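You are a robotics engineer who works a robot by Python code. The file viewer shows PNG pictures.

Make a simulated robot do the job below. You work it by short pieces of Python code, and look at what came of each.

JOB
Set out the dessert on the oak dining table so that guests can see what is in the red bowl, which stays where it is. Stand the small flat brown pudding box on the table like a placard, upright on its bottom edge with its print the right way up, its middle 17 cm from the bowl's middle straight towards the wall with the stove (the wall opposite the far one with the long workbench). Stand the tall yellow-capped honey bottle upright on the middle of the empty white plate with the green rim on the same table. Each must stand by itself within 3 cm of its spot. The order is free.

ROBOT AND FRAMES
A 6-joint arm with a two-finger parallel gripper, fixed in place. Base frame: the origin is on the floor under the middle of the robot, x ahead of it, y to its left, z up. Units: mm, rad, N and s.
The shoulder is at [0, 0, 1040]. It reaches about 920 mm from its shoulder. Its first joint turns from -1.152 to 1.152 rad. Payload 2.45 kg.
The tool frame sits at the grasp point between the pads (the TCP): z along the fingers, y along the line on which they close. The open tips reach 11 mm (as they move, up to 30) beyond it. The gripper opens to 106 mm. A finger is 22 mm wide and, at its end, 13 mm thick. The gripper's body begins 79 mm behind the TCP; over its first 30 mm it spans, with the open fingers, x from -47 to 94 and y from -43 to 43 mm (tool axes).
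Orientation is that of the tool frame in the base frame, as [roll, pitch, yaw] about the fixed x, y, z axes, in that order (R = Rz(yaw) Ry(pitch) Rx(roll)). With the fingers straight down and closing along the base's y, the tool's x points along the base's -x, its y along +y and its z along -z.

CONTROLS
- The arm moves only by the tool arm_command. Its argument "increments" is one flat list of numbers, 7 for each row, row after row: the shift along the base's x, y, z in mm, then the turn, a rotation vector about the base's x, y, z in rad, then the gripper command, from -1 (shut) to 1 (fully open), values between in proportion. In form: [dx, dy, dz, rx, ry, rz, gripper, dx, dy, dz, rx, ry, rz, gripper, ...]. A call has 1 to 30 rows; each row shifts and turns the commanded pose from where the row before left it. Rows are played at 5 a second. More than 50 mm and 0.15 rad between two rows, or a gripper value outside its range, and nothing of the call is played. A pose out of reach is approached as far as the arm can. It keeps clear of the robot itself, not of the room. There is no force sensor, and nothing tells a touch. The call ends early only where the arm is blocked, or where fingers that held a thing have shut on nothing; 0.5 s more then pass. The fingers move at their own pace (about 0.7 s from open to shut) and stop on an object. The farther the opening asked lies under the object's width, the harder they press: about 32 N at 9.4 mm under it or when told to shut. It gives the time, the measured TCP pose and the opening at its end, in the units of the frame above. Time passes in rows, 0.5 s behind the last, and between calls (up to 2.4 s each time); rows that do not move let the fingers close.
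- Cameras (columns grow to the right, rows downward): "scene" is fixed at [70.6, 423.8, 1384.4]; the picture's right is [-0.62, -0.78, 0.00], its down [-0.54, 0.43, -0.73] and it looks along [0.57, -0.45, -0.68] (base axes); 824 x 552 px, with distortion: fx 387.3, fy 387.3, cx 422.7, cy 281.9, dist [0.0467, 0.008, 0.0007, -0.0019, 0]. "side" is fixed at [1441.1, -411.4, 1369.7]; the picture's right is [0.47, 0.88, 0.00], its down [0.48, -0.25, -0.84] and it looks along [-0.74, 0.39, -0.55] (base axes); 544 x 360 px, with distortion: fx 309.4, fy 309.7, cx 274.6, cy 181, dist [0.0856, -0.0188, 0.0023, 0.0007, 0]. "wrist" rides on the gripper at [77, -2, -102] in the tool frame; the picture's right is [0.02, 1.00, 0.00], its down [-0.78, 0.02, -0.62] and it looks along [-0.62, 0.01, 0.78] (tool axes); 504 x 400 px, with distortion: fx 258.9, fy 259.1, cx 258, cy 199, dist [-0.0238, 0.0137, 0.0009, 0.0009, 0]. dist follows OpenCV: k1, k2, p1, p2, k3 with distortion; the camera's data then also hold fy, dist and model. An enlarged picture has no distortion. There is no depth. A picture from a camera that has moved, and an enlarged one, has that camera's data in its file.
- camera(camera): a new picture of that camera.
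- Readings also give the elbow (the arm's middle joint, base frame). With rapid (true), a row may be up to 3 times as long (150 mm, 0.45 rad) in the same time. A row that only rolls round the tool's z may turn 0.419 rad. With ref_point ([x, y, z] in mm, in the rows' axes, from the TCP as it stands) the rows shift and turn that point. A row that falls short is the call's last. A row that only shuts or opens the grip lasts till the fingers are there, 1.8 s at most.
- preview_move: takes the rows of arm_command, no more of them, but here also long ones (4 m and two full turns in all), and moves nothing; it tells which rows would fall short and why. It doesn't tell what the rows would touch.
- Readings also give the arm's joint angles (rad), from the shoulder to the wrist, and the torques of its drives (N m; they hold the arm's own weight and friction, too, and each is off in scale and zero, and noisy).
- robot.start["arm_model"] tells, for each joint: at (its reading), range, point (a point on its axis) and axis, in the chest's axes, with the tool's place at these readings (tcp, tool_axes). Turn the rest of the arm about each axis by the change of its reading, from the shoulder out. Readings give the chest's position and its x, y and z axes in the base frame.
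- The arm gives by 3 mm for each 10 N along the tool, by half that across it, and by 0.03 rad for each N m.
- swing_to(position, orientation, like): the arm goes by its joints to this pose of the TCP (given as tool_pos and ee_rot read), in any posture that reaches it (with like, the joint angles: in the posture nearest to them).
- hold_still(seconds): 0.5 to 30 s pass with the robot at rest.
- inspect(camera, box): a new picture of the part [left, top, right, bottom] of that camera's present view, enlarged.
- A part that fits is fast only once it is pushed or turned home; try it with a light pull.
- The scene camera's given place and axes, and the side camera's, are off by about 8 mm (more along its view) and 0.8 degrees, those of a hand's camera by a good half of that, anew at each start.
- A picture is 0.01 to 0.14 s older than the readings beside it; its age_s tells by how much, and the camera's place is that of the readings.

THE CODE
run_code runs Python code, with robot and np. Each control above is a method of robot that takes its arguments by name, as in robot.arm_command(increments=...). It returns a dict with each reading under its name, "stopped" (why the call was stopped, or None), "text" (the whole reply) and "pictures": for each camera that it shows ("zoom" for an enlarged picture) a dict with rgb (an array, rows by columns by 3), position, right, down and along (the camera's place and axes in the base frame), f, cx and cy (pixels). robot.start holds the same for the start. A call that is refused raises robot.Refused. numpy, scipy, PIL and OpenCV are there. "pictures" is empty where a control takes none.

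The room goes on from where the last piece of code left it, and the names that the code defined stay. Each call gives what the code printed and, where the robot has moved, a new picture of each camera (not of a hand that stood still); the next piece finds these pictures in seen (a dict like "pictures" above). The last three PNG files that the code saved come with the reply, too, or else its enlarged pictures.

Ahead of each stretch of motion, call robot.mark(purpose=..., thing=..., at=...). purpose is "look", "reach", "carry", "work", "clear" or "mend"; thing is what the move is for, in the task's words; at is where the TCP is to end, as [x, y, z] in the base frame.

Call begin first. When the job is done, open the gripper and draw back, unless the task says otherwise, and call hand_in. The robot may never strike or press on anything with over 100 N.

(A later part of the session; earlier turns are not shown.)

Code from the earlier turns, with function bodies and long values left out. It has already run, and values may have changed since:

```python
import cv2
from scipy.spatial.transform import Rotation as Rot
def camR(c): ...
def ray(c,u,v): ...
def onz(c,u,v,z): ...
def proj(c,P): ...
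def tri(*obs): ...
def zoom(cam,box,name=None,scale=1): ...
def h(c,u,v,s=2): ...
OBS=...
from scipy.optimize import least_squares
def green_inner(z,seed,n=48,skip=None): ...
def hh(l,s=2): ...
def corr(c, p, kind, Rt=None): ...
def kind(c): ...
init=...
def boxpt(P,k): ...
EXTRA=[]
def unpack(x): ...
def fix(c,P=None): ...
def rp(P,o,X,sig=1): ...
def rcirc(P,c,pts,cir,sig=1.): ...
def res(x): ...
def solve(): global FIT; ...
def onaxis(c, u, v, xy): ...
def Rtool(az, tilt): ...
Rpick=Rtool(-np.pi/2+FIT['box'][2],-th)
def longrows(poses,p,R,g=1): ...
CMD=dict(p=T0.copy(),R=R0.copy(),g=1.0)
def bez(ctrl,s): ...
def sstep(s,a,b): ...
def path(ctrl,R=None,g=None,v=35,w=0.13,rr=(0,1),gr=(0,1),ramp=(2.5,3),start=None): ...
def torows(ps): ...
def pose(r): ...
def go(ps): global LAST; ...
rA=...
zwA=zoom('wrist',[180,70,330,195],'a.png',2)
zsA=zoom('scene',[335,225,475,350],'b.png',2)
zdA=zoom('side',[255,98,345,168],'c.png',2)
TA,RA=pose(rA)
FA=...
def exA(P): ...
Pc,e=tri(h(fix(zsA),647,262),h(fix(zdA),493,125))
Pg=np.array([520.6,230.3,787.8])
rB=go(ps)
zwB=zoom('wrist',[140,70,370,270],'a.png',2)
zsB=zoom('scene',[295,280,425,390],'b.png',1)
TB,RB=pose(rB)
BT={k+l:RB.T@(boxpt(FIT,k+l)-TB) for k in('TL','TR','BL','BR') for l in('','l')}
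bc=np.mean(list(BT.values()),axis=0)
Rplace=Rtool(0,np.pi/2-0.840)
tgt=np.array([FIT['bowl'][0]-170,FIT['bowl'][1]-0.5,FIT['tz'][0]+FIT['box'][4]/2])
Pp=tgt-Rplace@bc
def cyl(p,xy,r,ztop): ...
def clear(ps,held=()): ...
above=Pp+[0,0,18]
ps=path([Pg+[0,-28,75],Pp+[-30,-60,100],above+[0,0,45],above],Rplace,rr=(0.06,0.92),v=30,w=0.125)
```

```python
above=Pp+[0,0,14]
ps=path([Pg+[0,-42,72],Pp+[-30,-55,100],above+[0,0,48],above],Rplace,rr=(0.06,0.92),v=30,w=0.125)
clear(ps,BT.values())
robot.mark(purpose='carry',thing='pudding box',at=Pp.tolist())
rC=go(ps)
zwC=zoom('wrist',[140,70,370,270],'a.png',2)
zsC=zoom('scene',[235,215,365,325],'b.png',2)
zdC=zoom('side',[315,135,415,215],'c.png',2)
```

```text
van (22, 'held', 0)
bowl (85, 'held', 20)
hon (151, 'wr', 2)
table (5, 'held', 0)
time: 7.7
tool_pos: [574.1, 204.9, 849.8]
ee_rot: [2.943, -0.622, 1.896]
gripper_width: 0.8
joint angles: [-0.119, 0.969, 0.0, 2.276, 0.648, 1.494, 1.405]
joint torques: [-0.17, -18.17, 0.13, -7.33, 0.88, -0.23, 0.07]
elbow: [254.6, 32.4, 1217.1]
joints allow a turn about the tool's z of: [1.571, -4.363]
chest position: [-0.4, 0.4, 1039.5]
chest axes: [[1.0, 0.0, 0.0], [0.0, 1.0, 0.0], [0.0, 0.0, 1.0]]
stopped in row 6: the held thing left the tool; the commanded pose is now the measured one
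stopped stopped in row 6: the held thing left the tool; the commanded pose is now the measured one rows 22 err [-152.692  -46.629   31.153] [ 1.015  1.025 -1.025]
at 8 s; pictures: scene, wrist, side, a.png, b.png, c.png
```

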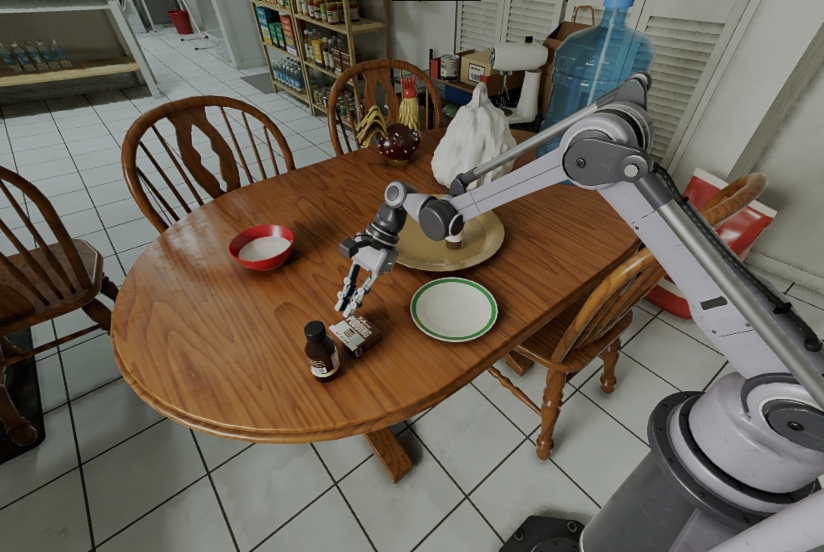

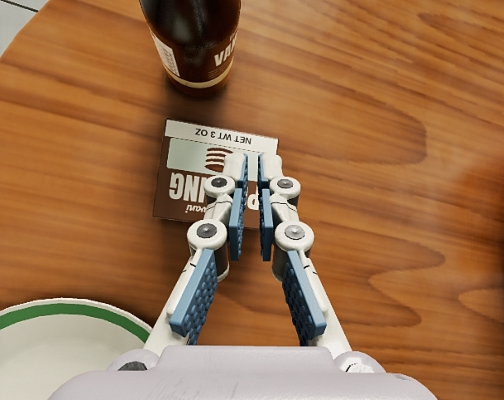

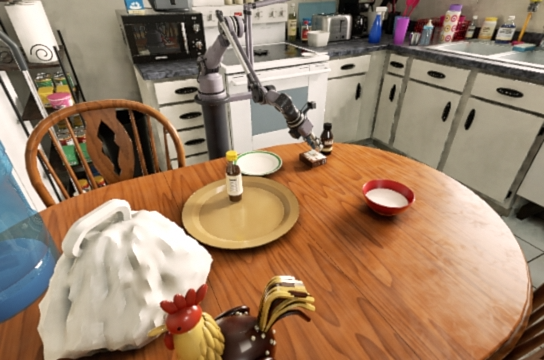

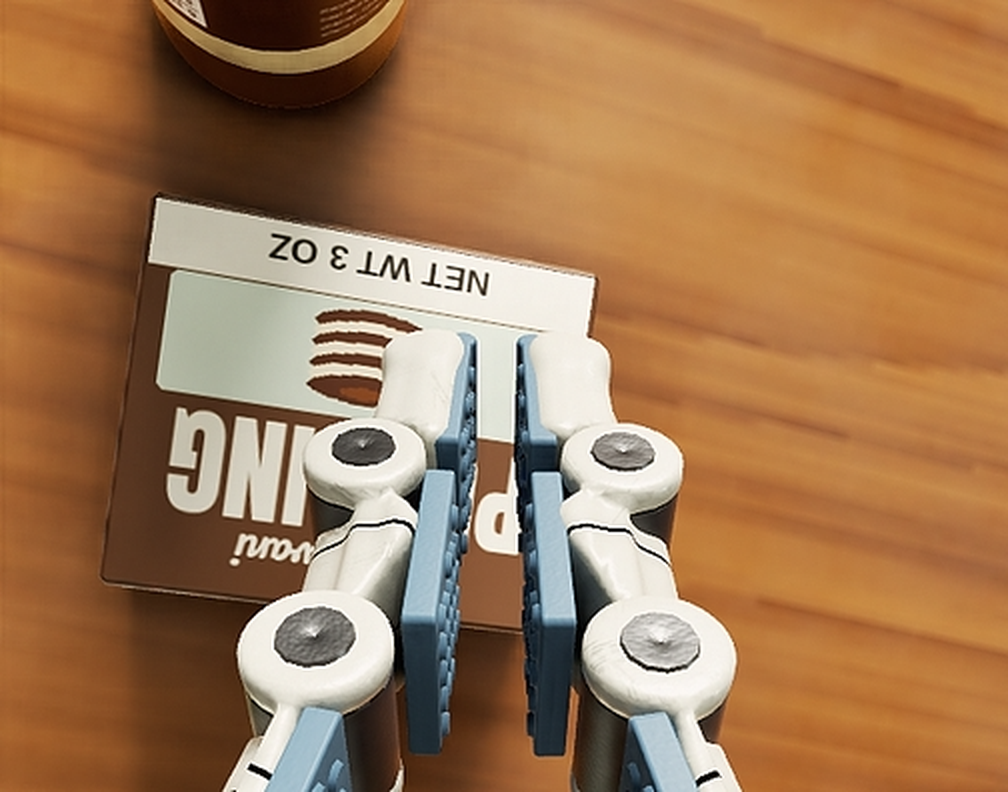

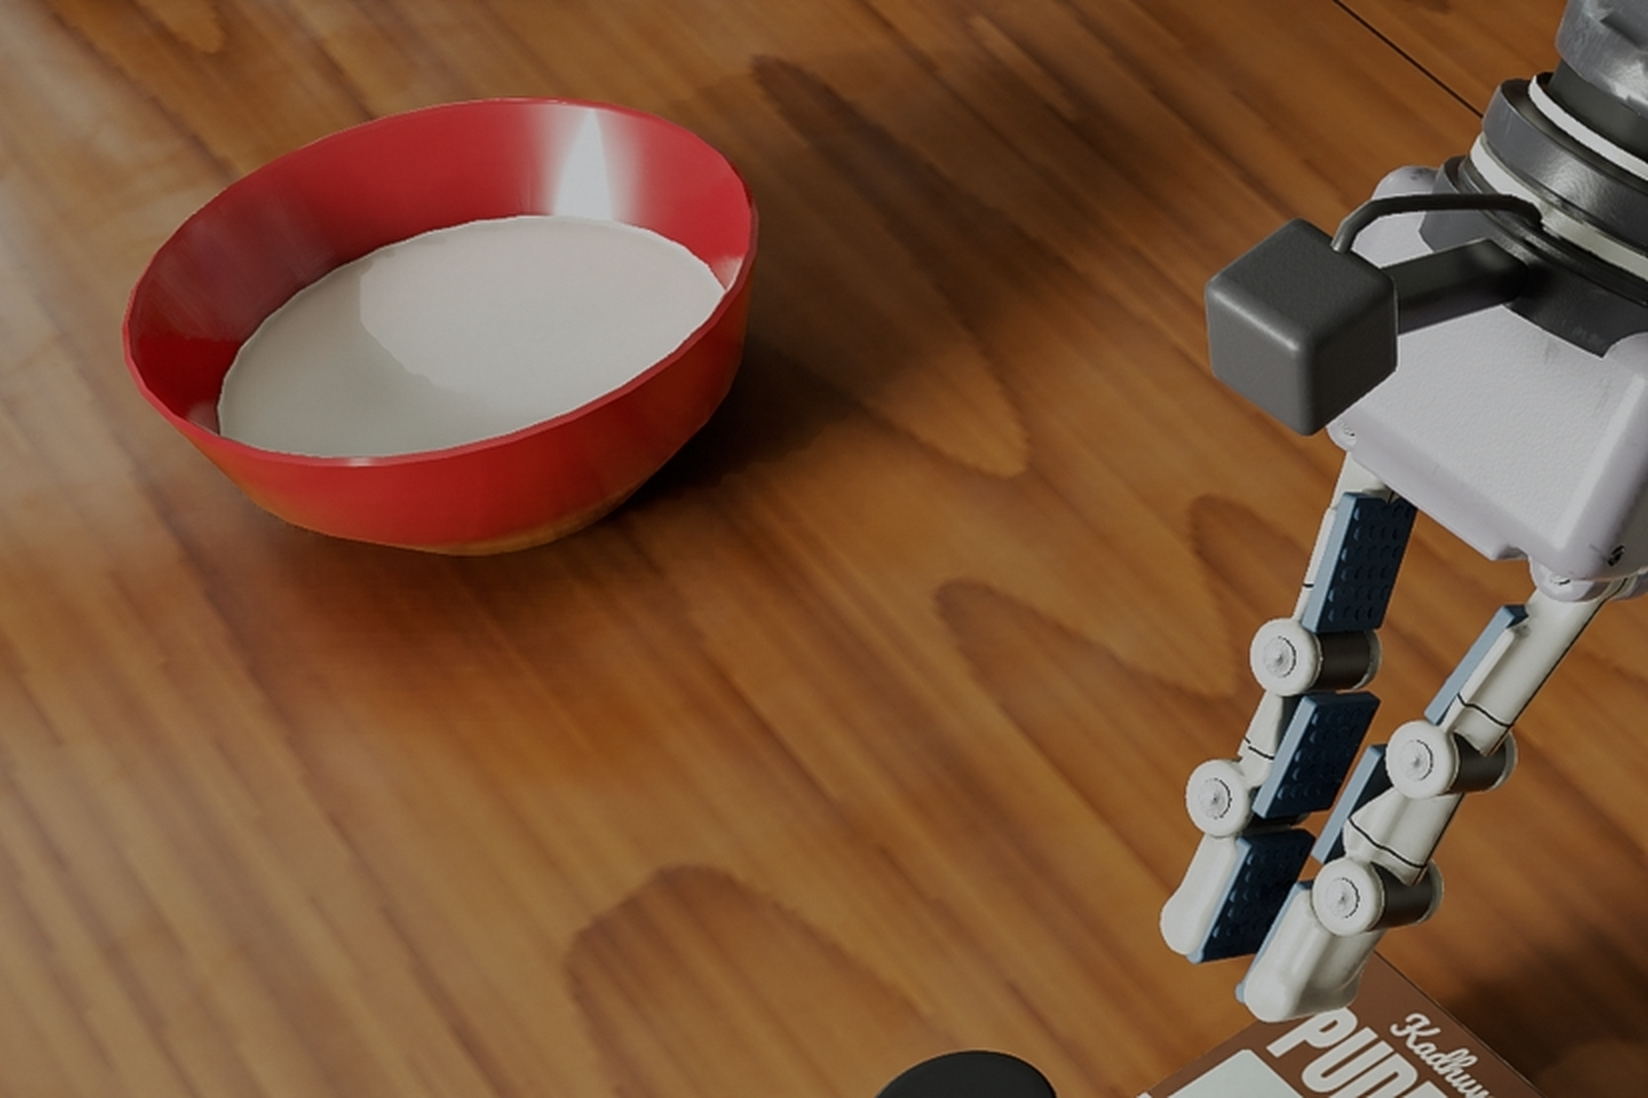

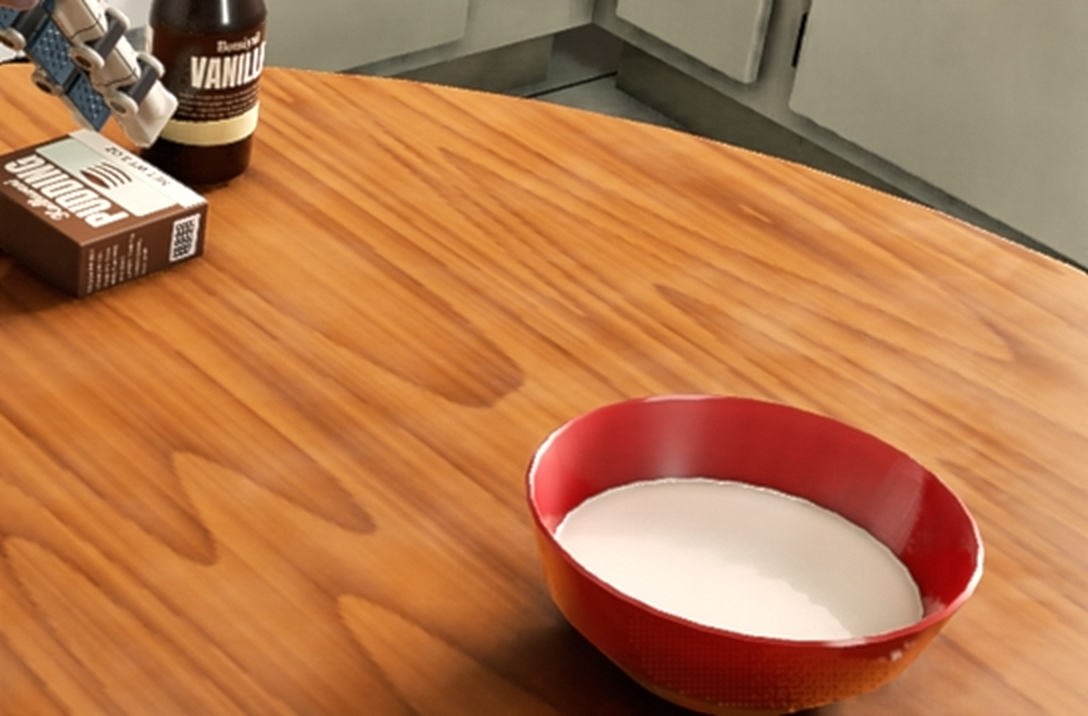

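```python
TC,RC=pose(rC); CMD.update(p=TC.copy(),R=RC.copy(),g=-1.0)
def tl(P,T,R): return R.T@(P-T)
def onplane_tool(c,u,v,T,R,ax,val):
    o,r=ray(c,u,v); o=R.T@(o-T); r=R.T@r; return o+r*(val-o[ax])/r[ax]
wB=rB['pictures'].get('wrist')
print(rB['pictures'].keys(), zwB.get('age_s'), zsB.get('age_s'))
for n,uv in dict(djp=(321,210),pjp=(365,145),djm=(473,379),pjm=(522,312)).items(): print(n,onplane_tool(fix(zsB),*uv,TB,RB,0,12.7))
for n,uv in dict(djm=(22,475),djp=(957,494)).items(): print('w',n,onplane_tool(*h(fix(zwB),*uv),TB,RB,0,12.7))
for n,uv in dict(tipm=(187,352),basem=(133,466),tipp=(802,366),basep=(849,478),m2=(110,503),m3=(24,668),p2=(868,518),p3=(945,680)).items(): print('w',n,onplane_tool(*h(fix(zwB),*uv),TB,RB,0,11))
print('tip scene',onplane_tool(fix(zsB),411,424,TB,RB,0,11))
zsD=zoom('scene',[290,280,410,390],'a.png',2)
zwD=zoom('wrist',[130,90,320,250],'b.png',2)
zdD=zoom('side',[270,115,360,175],'c.png',2)
```

```text
dict_keys([]) 0.032 0.05
djp [12.7   54.783 -9.956]
pjp [ 12.7    54.893 -42.329]
djm [ 12.7   -53.831 -10.295]
pjm [ 12.7   -54.611 -42.056]
w djm [ 12.7   -51.761 -12.37 ]
w djp [ 12.7    54.396 -12.041]
w tipm [ 11.    -41.448  18.844]
w basem [ 11.    -41.03   -7.886]
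w tipp [11.    43.815 19.162]
w basep [11.    43.607 -7.075]
w m2 [ 11.    -41.52  -14.944]
w m3 [ 11.    -41.742 -39.757]
w p2 [ 11.     43.802 -14.685]
w p3 [ 11.     44.434 -39.131]
tip scene [ 11.    -41.169  20.911]
at 8 s; pictures: a.png, b.png, c.png
```

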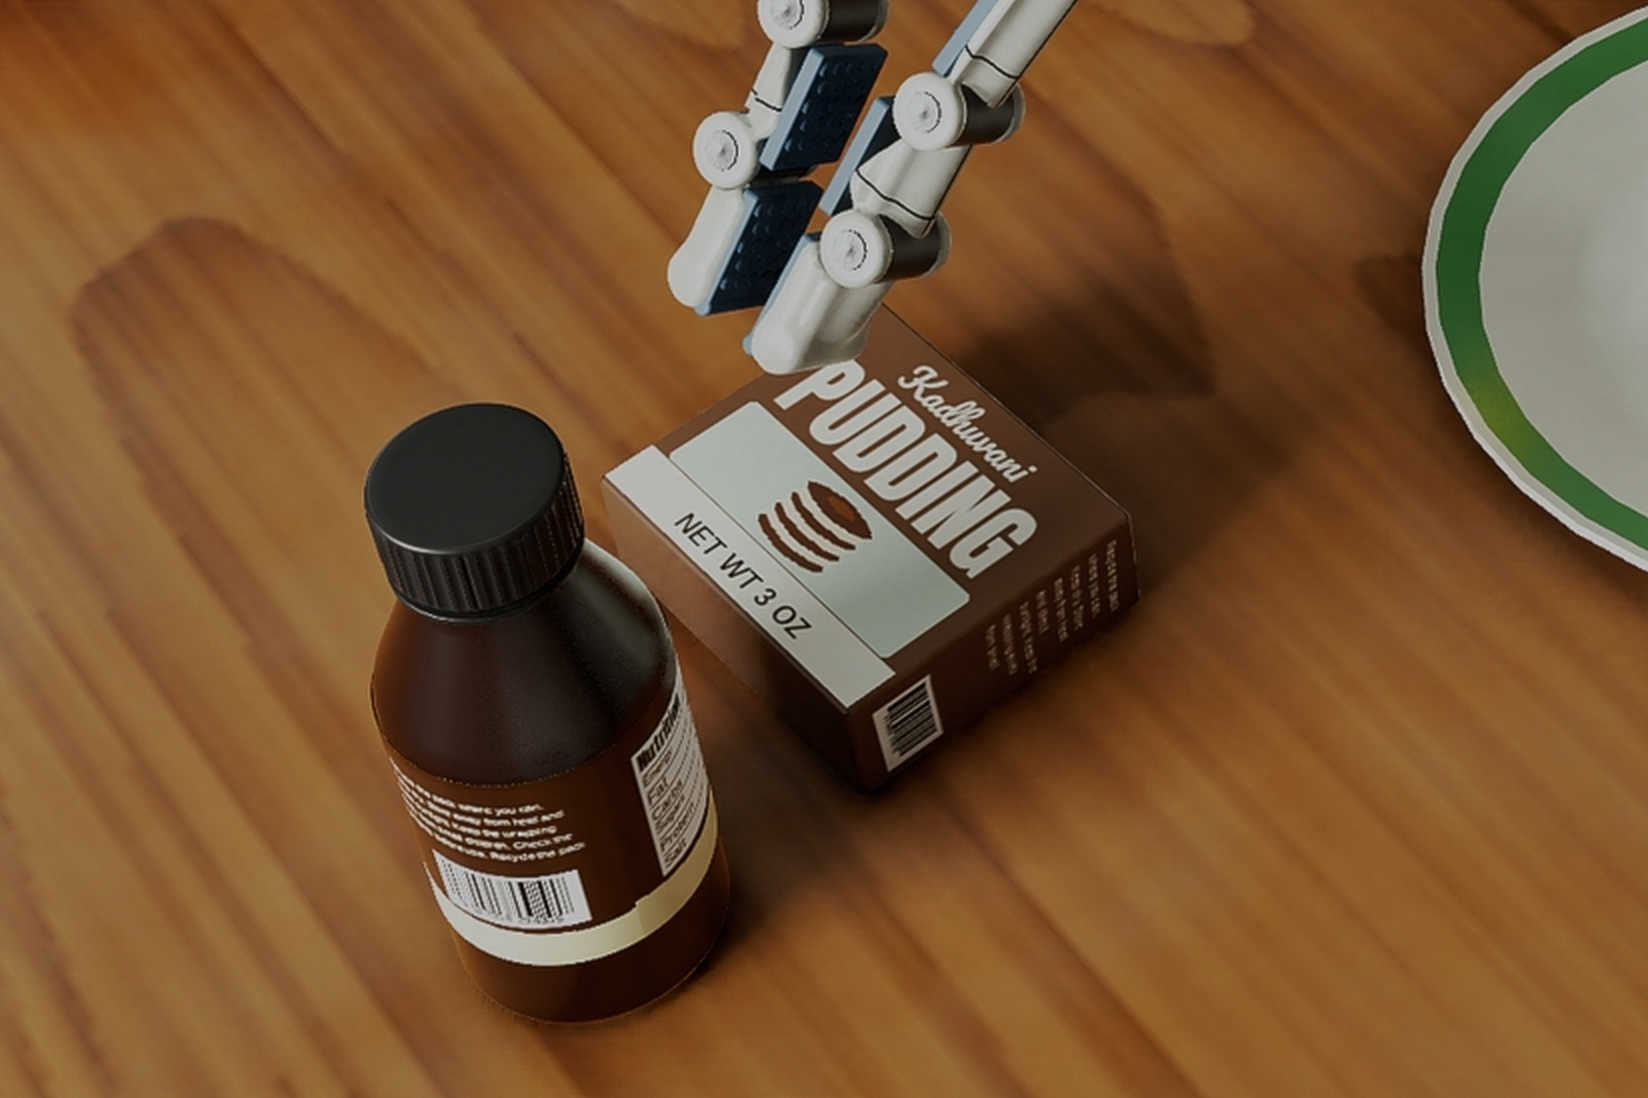

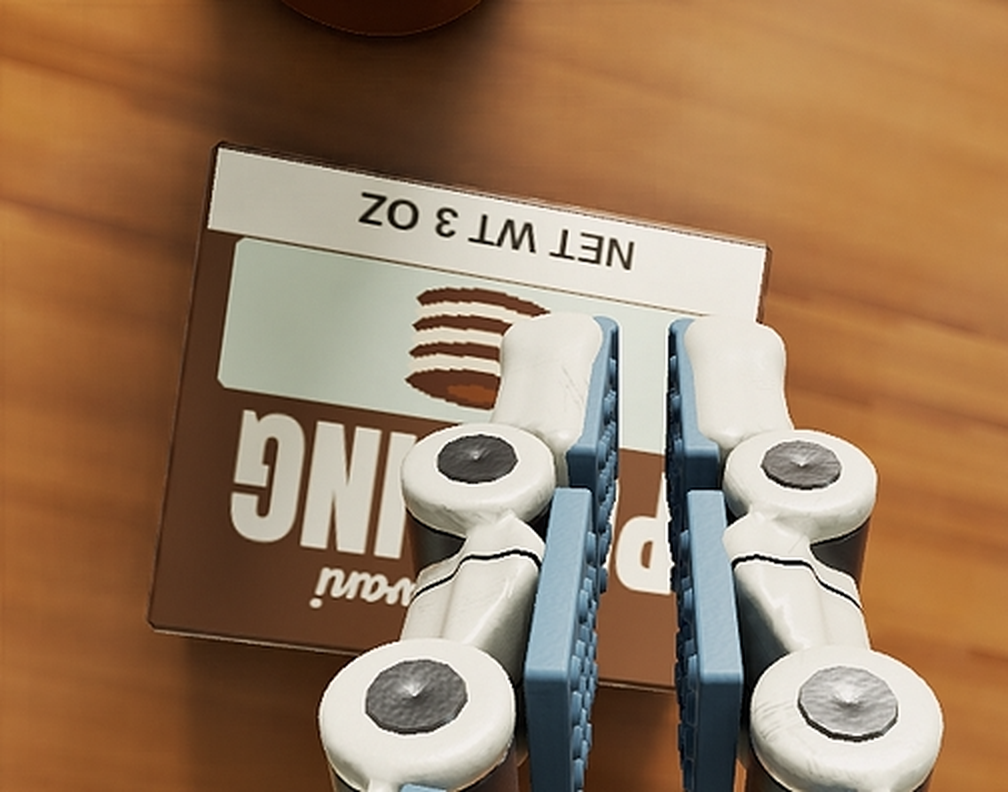

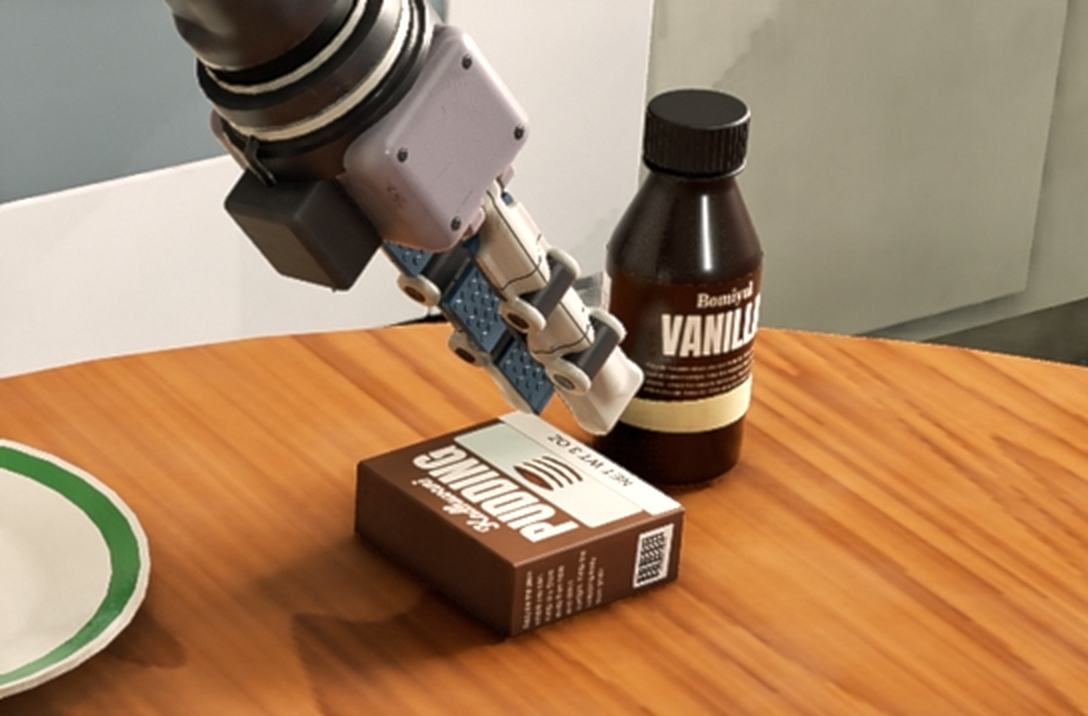

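```python
OD={'TR':[h(zsD,1130,514),h(zwD,148,626),h(zdD,358,462)],'BR':[h(zsD,850,714),h(zwD,216,141),h(zdD,525,410)],
'BL':[h(zsD,602,477),h(zwD,771,242),h(zdD,684,508)],'TL':[h(zdD,515,565)],'TLl':[h(zdD,509,637)],'TRl':[h(zdD,355,532),h(zsD,1139,600)],'BRl':[h(zsD,866,795)],'BLl':[h(zdD,678,577)]}
def fitbox(OD,x0):
    def f(x):
        P=dict(FIT);P['box']=np.r_[x[:3],x[3:6]];P['tz']=x[6:7];r=[]
        for k,os_ in OD.items():
            for o in os_: r+=rp(FIT,o,boxpt(P,k),1.5)
        return np.array(r)
    s=least_squares(f,np.r_[x0,FIT['box'][3:],FIT['tz']]); print(s.x,np.sqrt(np.mean(s.fun**2))); return s.x
bx=fitbox(OD,[540,213,0.1])
for k,os_ in OD.items():
    if len(os_)>1: print(k,*tri(*[(fix(c),u,v) for c,u,v in os_]))
print('van',tri(h(fix(zsD),466,479),h(fix(zdD),699,107)),FIT['vcap'])
for deg in (52,55,58,60):
    th=np.radians(deg); Rp=Rtool(-np.pi/2+bx[2],-th); Rq=Rtool(0,np.pi/2-th)
    G=np.array([bx[0],bx[1]-6,783])
    print(deg,robot.preview_move(increments=longrows([(G-50*Rp[:,2],Rp),(G,Rp),(G+[0,0,40],Rp),([700,235,865],Rq),([730,252,802],Rq),([700,245,880],Rq)],TC,RC))['text'])
```

```text
[556.098 216.184   0.087  84.142  71.109  26.642 760.818] 0.5409608944127098
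TR [517.409 177.504 787.467] [0.23496761947776063, 0.7557918253887496, 0.5811683172616222]
BR [511.242 248.026 786.895] [0.31173373776143726, 0.09261601032402085, 0.357183463677553]
BL [594.675 255.182 787.354] [0.24678588698936835, 0.3983486882883778, 0.20855928584792005]
TRl [517.174 178.282 760.484] [0.05533599515304988, 0.055335995153206696]
van (array([520.269, 302.942, 889.48 ]), [0.21605757108930015, 0.21605757108929108]) [523.332 301.109 886.981]
52 every row is in reach
55 every row is in reach
58 every row is in reach
60 every row is in reach
at 8 s; pictures: scene, wrist, side
```

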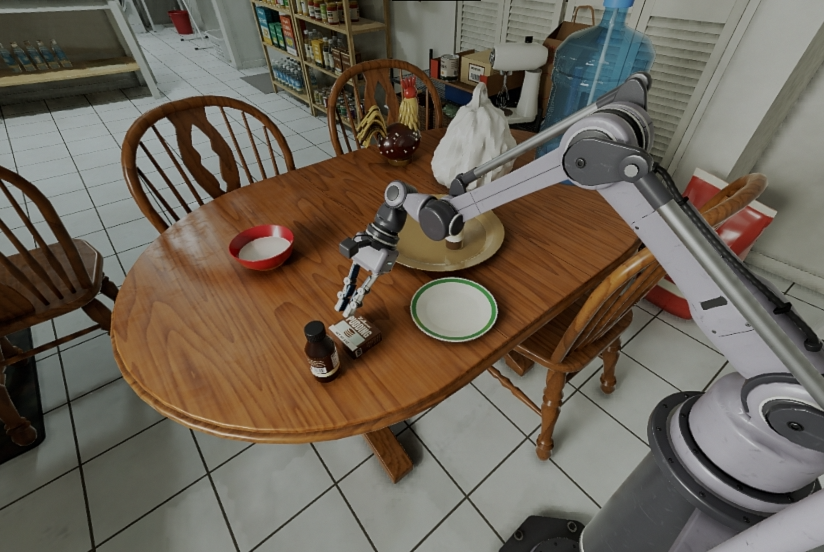

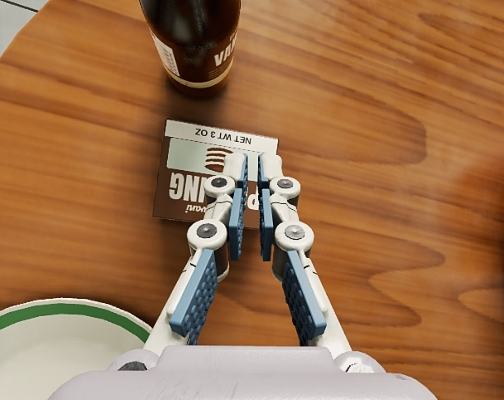

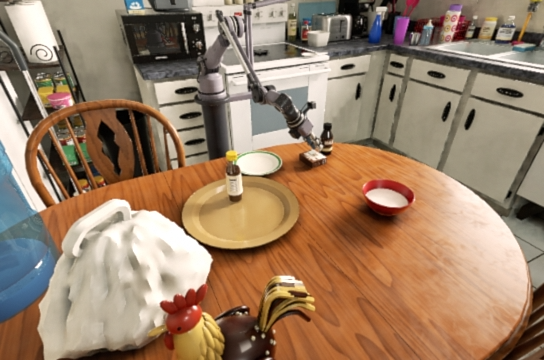

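```python
def go(ps):
    global LAST
    r=robot.arm_command(increments=torows(ps)); LAST=r
    p,R=pose(r)
    if r['stopped']: CMD.update(p=p,R=R)
    else: CMD.update(p=ps[-1][0].copy(),R=ps[-1][1].copy(),g=ps[-1][2])
    print(r['text']); print('stopped',r['stopped'],'rows',len(ps),'err',p-CMD['p'],Rot.from_matrix(R@CMD['R'].T).as_rotvec())
    return r
th=np.radians(55); Rpick=Rtool(-np.pi/2+bx[2],-th)
u=np.array([-np.sin(bx[2]),np.cos(bx[2]),0])
Pg=np.array([bx[0],bx[1],783.2])-5*u
pre=Pg-9*u+[0,0,28]
robot.mark(purpose='mend',thing='pudding box',at=Pg.tolist())
ps=[(p,R,1.0) for p,R,g in path([pre-6*u+[0,0,22],pre],Rpick,v=20,w=0.1,ramp=(2,2))]
rE=go(ps)
zwE=zoom('wrist',[110,70,400,290],'a.png',2)
zdE=zoom('side',[270,115,360,175],'c.png',2)
```

```text
time: 9.3
tool_pos: [554.0, 203.1, 814.3]
ee_rot: [-3.14, -0.962, 1.653]
gripper_width: 106.0
joint angles: [-0.031, 1.166, 0.0, 2.447, 0.962, 1.613, 1.543]
joint torques: [0.16, -18.22, 0.07, -6.59, 1.32, -0.05, 0.03]
elbow: [285.7, 11.0, 1164.7]
joints allow a turn about the tool's z of: [1.396, -4.538]
chest position: [-0.4, 0.4, 1039.5]
chest axes: [[1.0, 0.0, 0.0], [0.0, 1.0, 0.0], [0.0, 0.0, 1.0]]
stopped None rows 6 err [-3.31   0.864  3.1  ] [ 0.002  0.001 -0.003]
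at 9 s; pictures: scene, wrist, side, a.png, c.png
```

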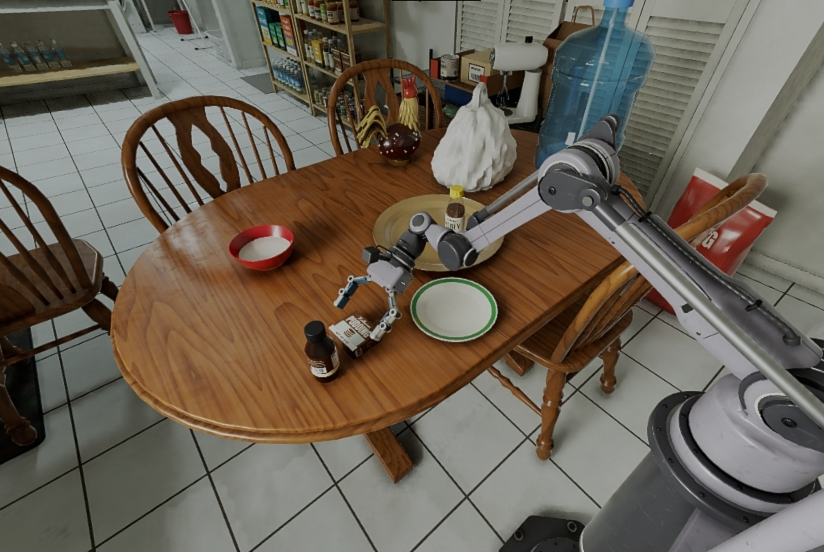

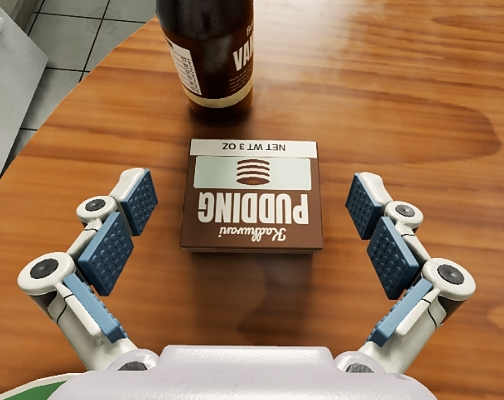

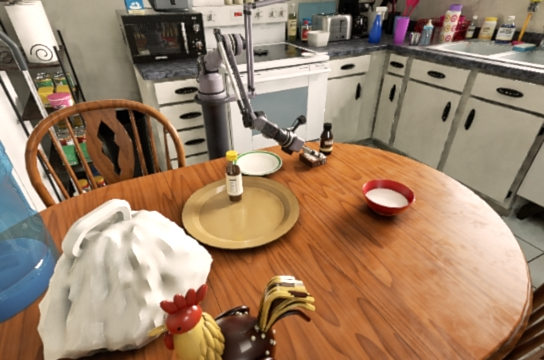

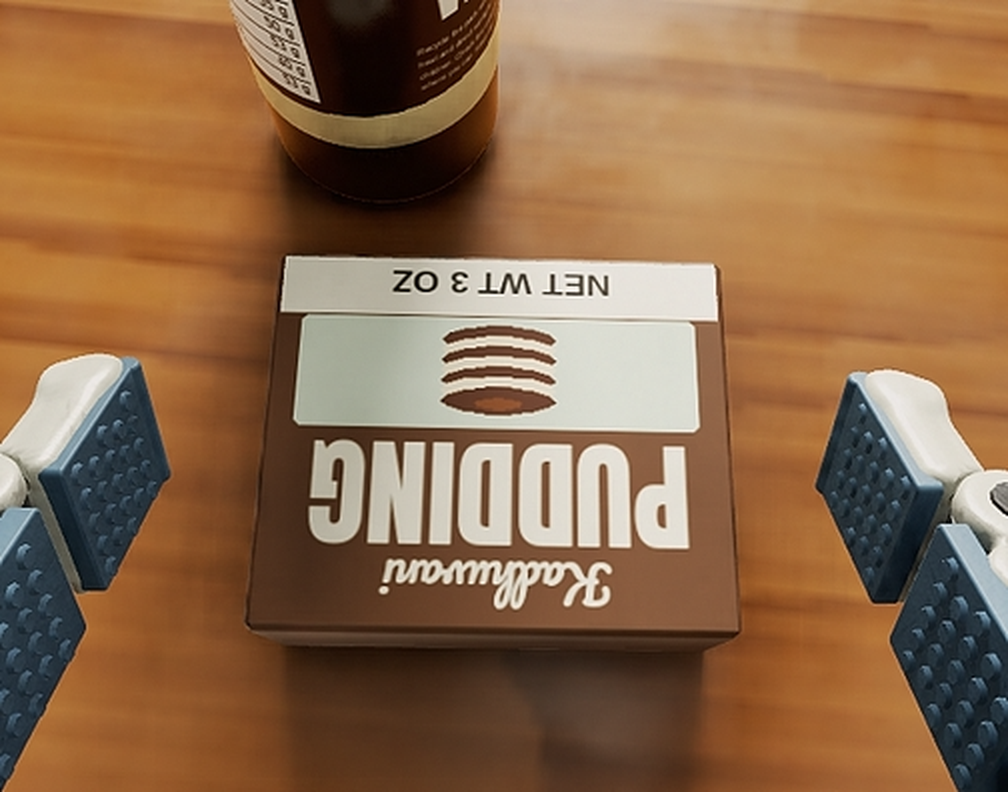

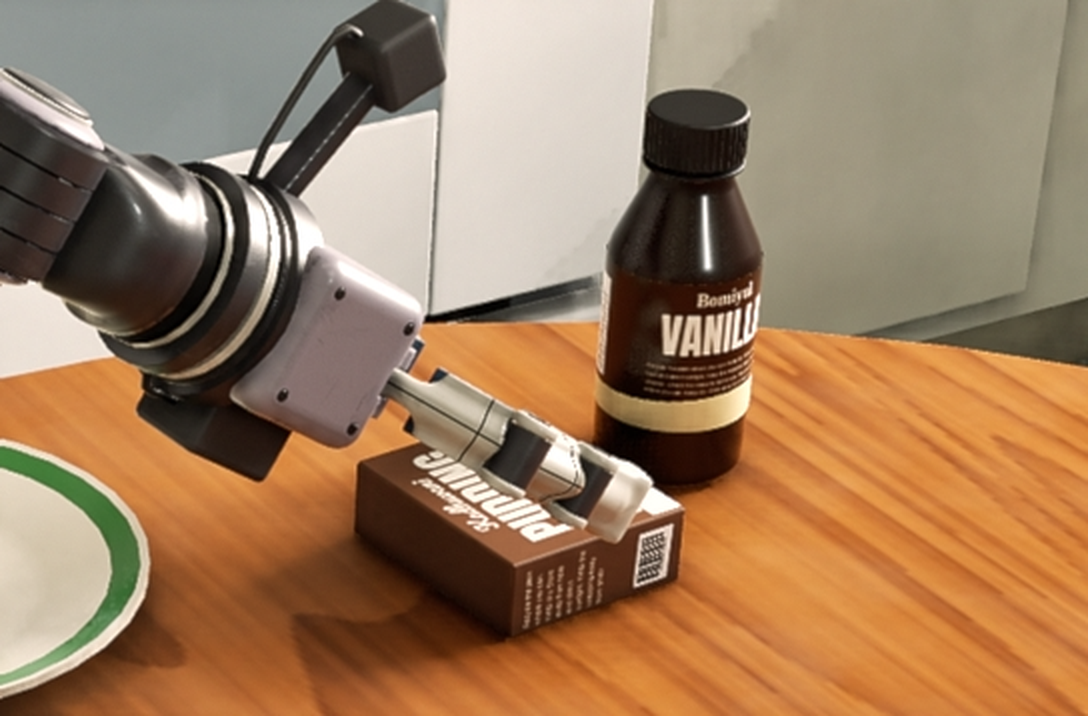

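```python
TE,RE=pose(rE); CMD.update(p=TE.copy(),R=RE.copy())
q={k:onz(*h(fix(zwE),*uv),787.4) for k,uv in dict(TL=(741,634),TR=(245,627),BL=(720,264),BR=(282,254)).items()}
cen=np.mean(list(q.values()),axis=0); d=q['TL']-q['TR']+q['BL']-q['BR']; yaw=np.arctan2(d[1],d[0]); print(q,cen,yaw,np.linalg.norm(d)/2)
assert np.linalg.norm(cen[:2]-bx[:2])<4
bx[:2]=(cen[:2]*2+bx[:2])/3; bx[2]=(yaw+bx[2])/2
Rpick=Rtool(-np.pi/2+bx[2],-th)
Pg=np.array([bx[0],bx[1],783.0])-5*u
robot.mark(purpose='mend',thing='pudding box',at=Pg.tolist())
ps=path([Pg],Rpick,v=14,ramp=(1,2.5))
ps+=[(Pg,Rpick,1.0),(Pg,Rpick,-1.0),(Pg,Rpick,-1.0),(Pg,Rpick,-1.0)]
rF=go(ps)
zwF=zoom('wrist',[110,70,400,290],'a.png',2)
zsF=zoom('scene',[310,270,420,370],'b.png',2)
zdF=zoom('side',[270,115,360,175],'c.png',2)
```

```text
{'TL': array([600.613, 184.241, 787.4  ]), 'TR': array([516.942, 177.237, 787.4  ]), 'BL': array([595.029, 254.6  , 787.4  ]), 'BR': array([511.102, 247.637, 787.4  ])} [555.922 215.929 787.4  ] 0.08314937755433945 84.08912670429133
time: 11.6
tool_pos: [558.3, 210.7, 782.1]
ee_rot: [3.14, -0.964, 1.655]
gripper_width: 84.1
joint angles: [-0.044, 1.257, 0.0, 2.473, 0.962, 1.602, 1.548]
joint torques: [-0.16, -17.67, 0.14, -5.83, 0.75, -0.02, 0.02]
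elbow: [297.9, 11.4, 1135.6]
joints allow a turn about the tool's z of: [1.396, -4.538]
chest position: [-0.4, 0.4, 1039.5]
chest axes: [[1.0, 0.0, 0.0], [0.0, 1.0, 0.0], [0.0, 0.0, 1.0]]
stopped None rows 9 err [ 1.887 -0.333 -0.9  ] [ 0.004 -0.001 -0.002]
at 12 s; pictures: scene, wrist, side, a.png, b.png, c.png
```

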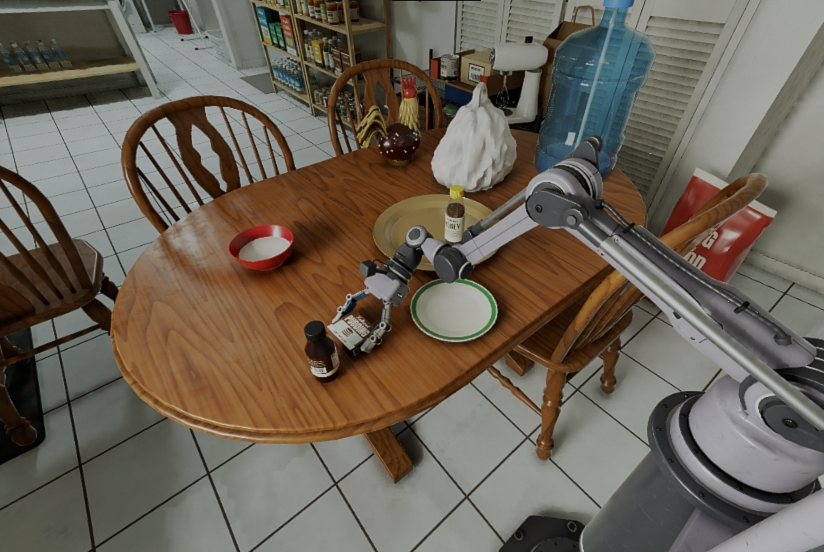

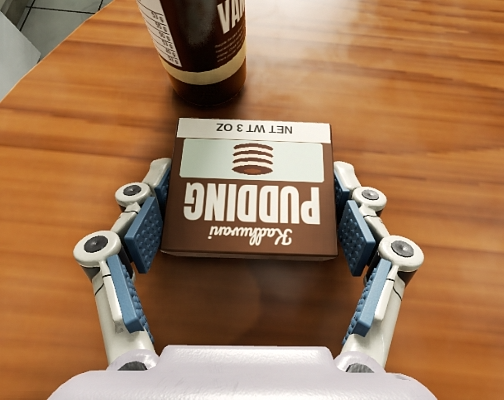

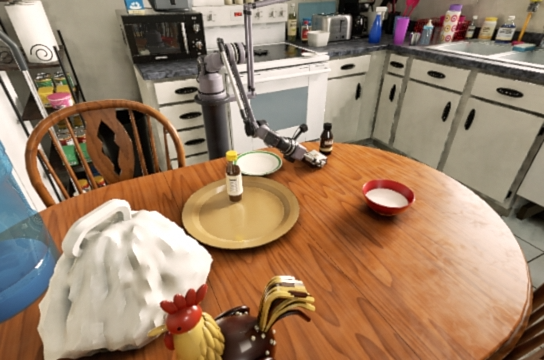

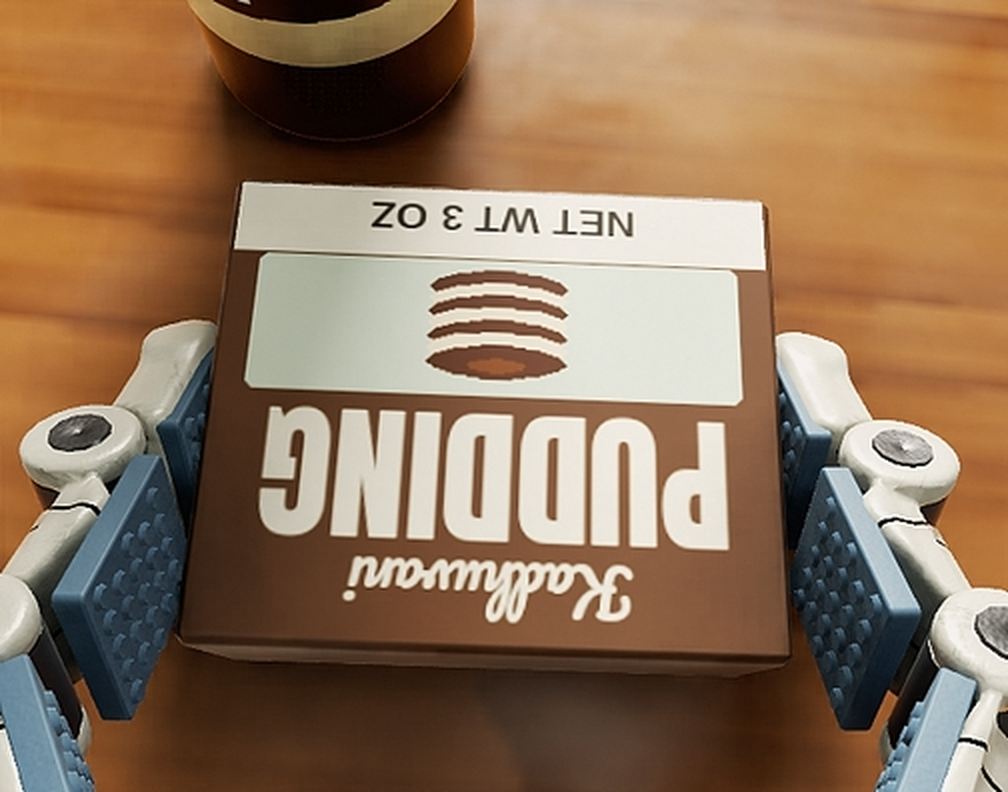

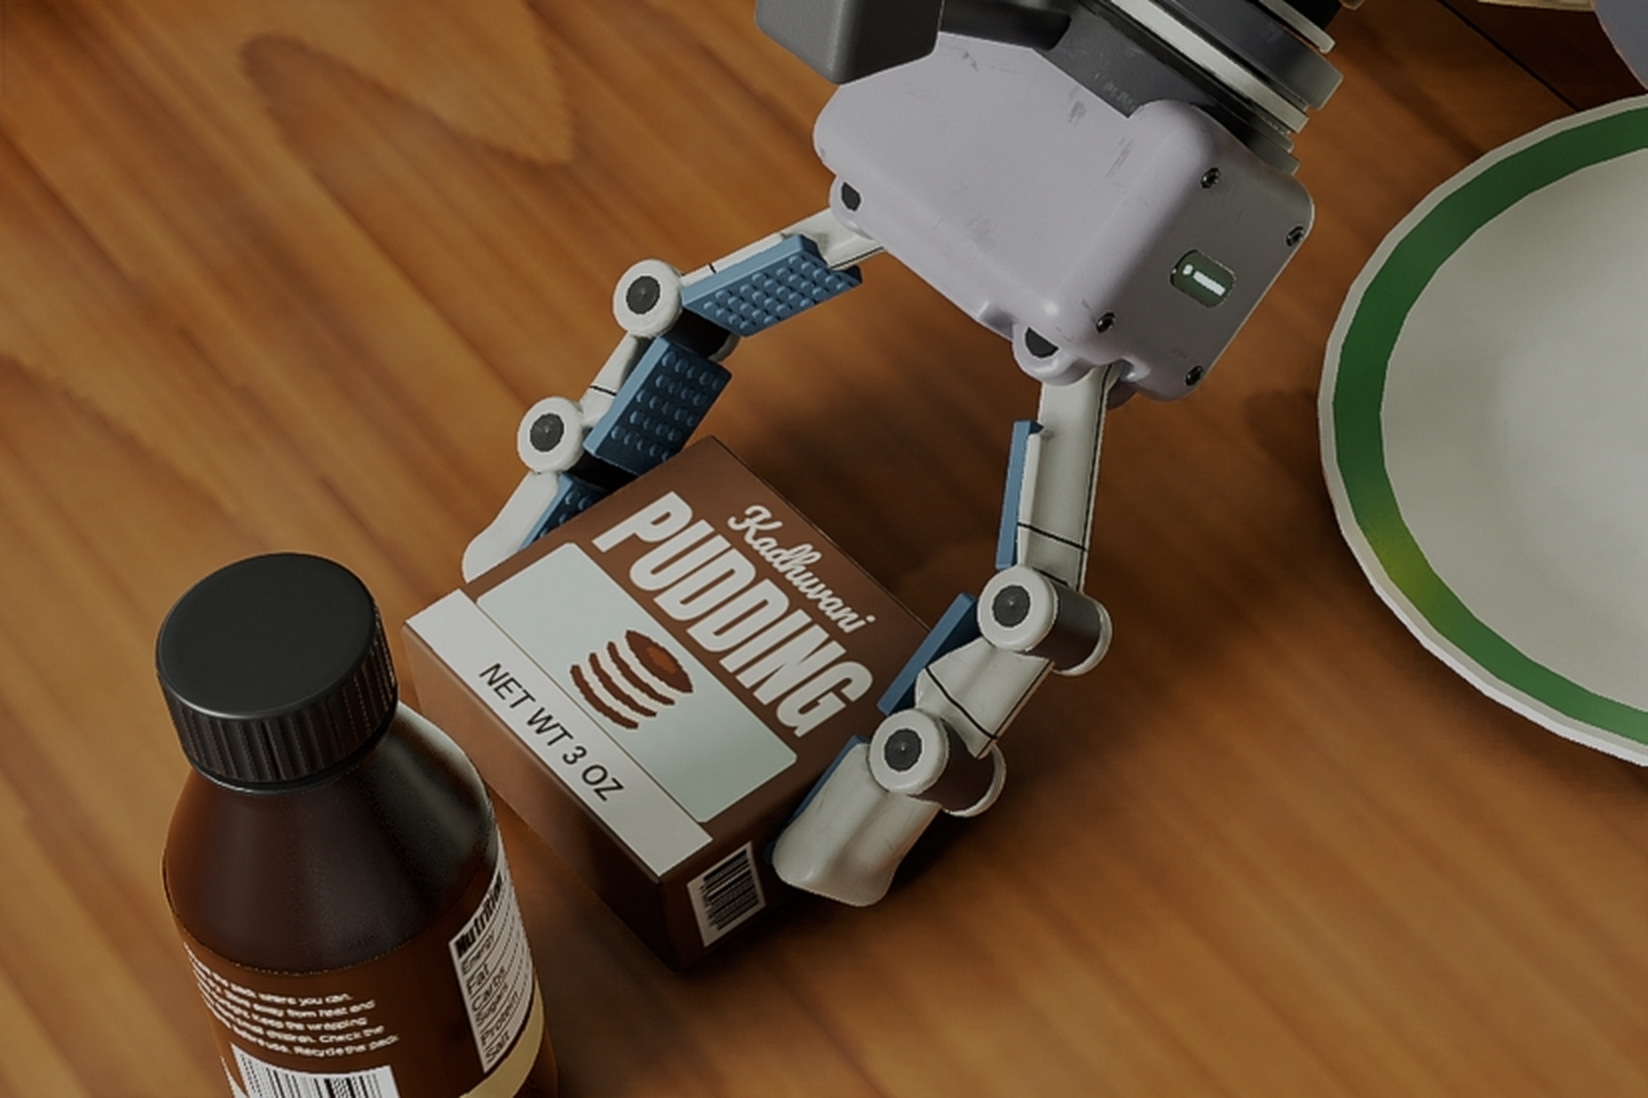

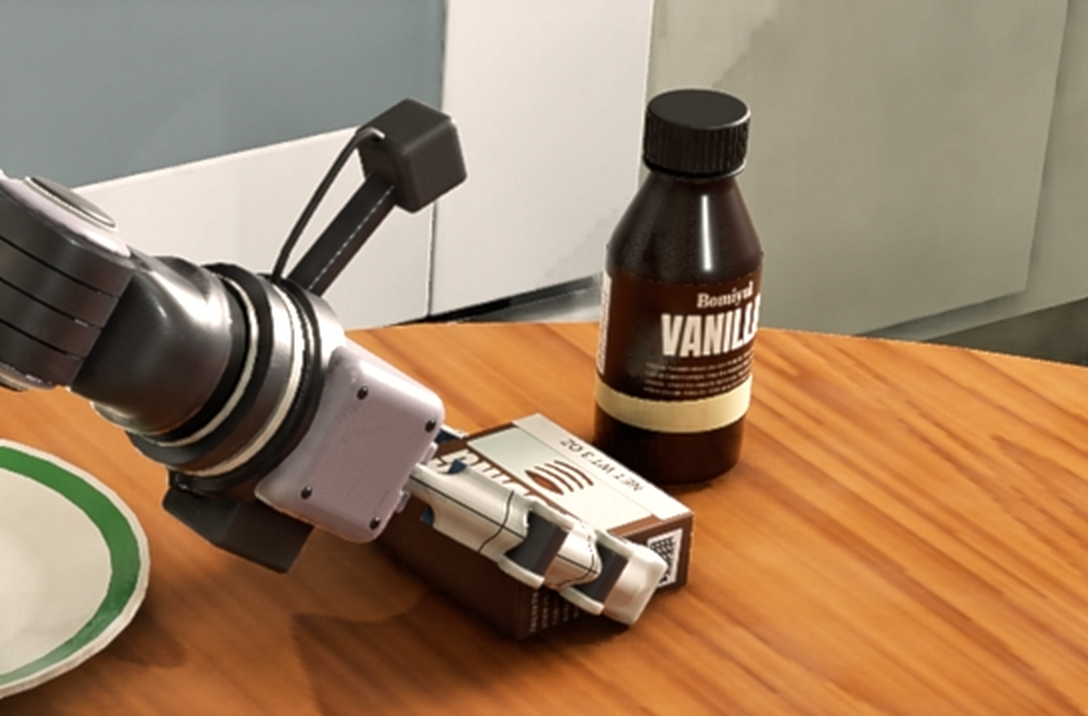

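```python
TF,RF=pose(rF)
q={k:onz(*h(fix(zwF),*uv),787.4) for k,uv in dict(TL=(792,659),TR=(179,642),BL=(767,202),BR=(237,181)).items()}
cen=np.mean(list(q.values()),axis=0); d=q['TL']-q['TR']+q['BL']-q['BR']; yaw=np.arctan2(d[1],d[0]); print(q,cen,yaw,np.linalg.norm(d)/2)
PF=dict(box=[cen[0],cen[1],yaw,84.1,70.8,27],tz=[760.4])
BT={k+l:RF.T@(boxpt(PF,k+l)-TF) for k in('TL','TR','BL','BR') for l in('','l')}
bc=np.mean(list(BT.values()),axis=0)
Rplace=Rtool(0,np.pi/2-0.964)
tgt=np.array([FIT['bowl'][0]-170,FIT['bowl'][1]-0.5,760.4+35.4]); Pp=tgt-Rplace@bc; print(Pp)
robot.mark(purpose='carry',thing='pudding box',at=Pp.tolist())
rG=go(path([Pg+[0,0,16],Pg+[8,-3,28]],v=12,ramp=(2,2)))
zwG=zoom('wrist',[110,70,400,290],'a.png',2)
def shift(a,b,box):
    l,t,r,bt=box; A=cv2.cvtColor(a['rgb'],cv2.COLOR_RGB2GRAY); B=cv2.cvtColor(b['rgb'],cv2.COLOR_RGB2GRAY)
    m=np.zeros_like(A);m[t:bt,l:r]=255
    p=cv2.goodFeaturesToTrack(A,60,0.05,6,mask=m); q,st,_=cv2.calcOpticalFlowPyrLK(A,B,p,None)
    d=(q-p)[st[:,0]>0,0]; return np.median(d,axis=0),np.abs(d).max(axis=0)
print(shift(zwF,zwG,(130,98,365,315)))
```

```text
{'TL': array([602.415, 185.258, 787.4  ]), 'TR': array([521.123, 179.548, 787.4  ]), 'BL': array([598.131, 255.227, 787.4  ]), 'BR': array([515.701, 249.765, 787.4  ])} [559.343 217.449 787.4  ] 0.068129522468647 82.05148451740769
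[732.473 250.109 802.44 ]
time: 12.9
tool_pos: [567.0, 208.7, 807.2]
ee_rot: [3.141, -0.964, 1.655]
gripper_width: 84.1
joint angles: [-0.04, 1.204, 0.0, 2.414, 0.962, 1.607, 1.546]
joint torques: [0.18, -18.49, 0.14, -6.83, 1.54, 0.06, 0.02]
elbow: [290.5, 11.0, 1151.0]
joints allow a turn about the tool's z of: [1.396, -4.538]
chest position: [-0.4, 0.4, 1039.5]
chest axes: [[1.0, 0.0, 0.0], [0.0, 1.0, 0.0], [0.0, 0.0, 1.0]]
stopped None rows 5 err [ 2.587  0.667 -3.8  ] [ 0.004  0.    -0.001]
(array([ 0.009, -0.018], dtype=float32), array([0.207, 0.249], dtype=float32))
at 13 s; pictures: scene, wrist, side, a.png
```

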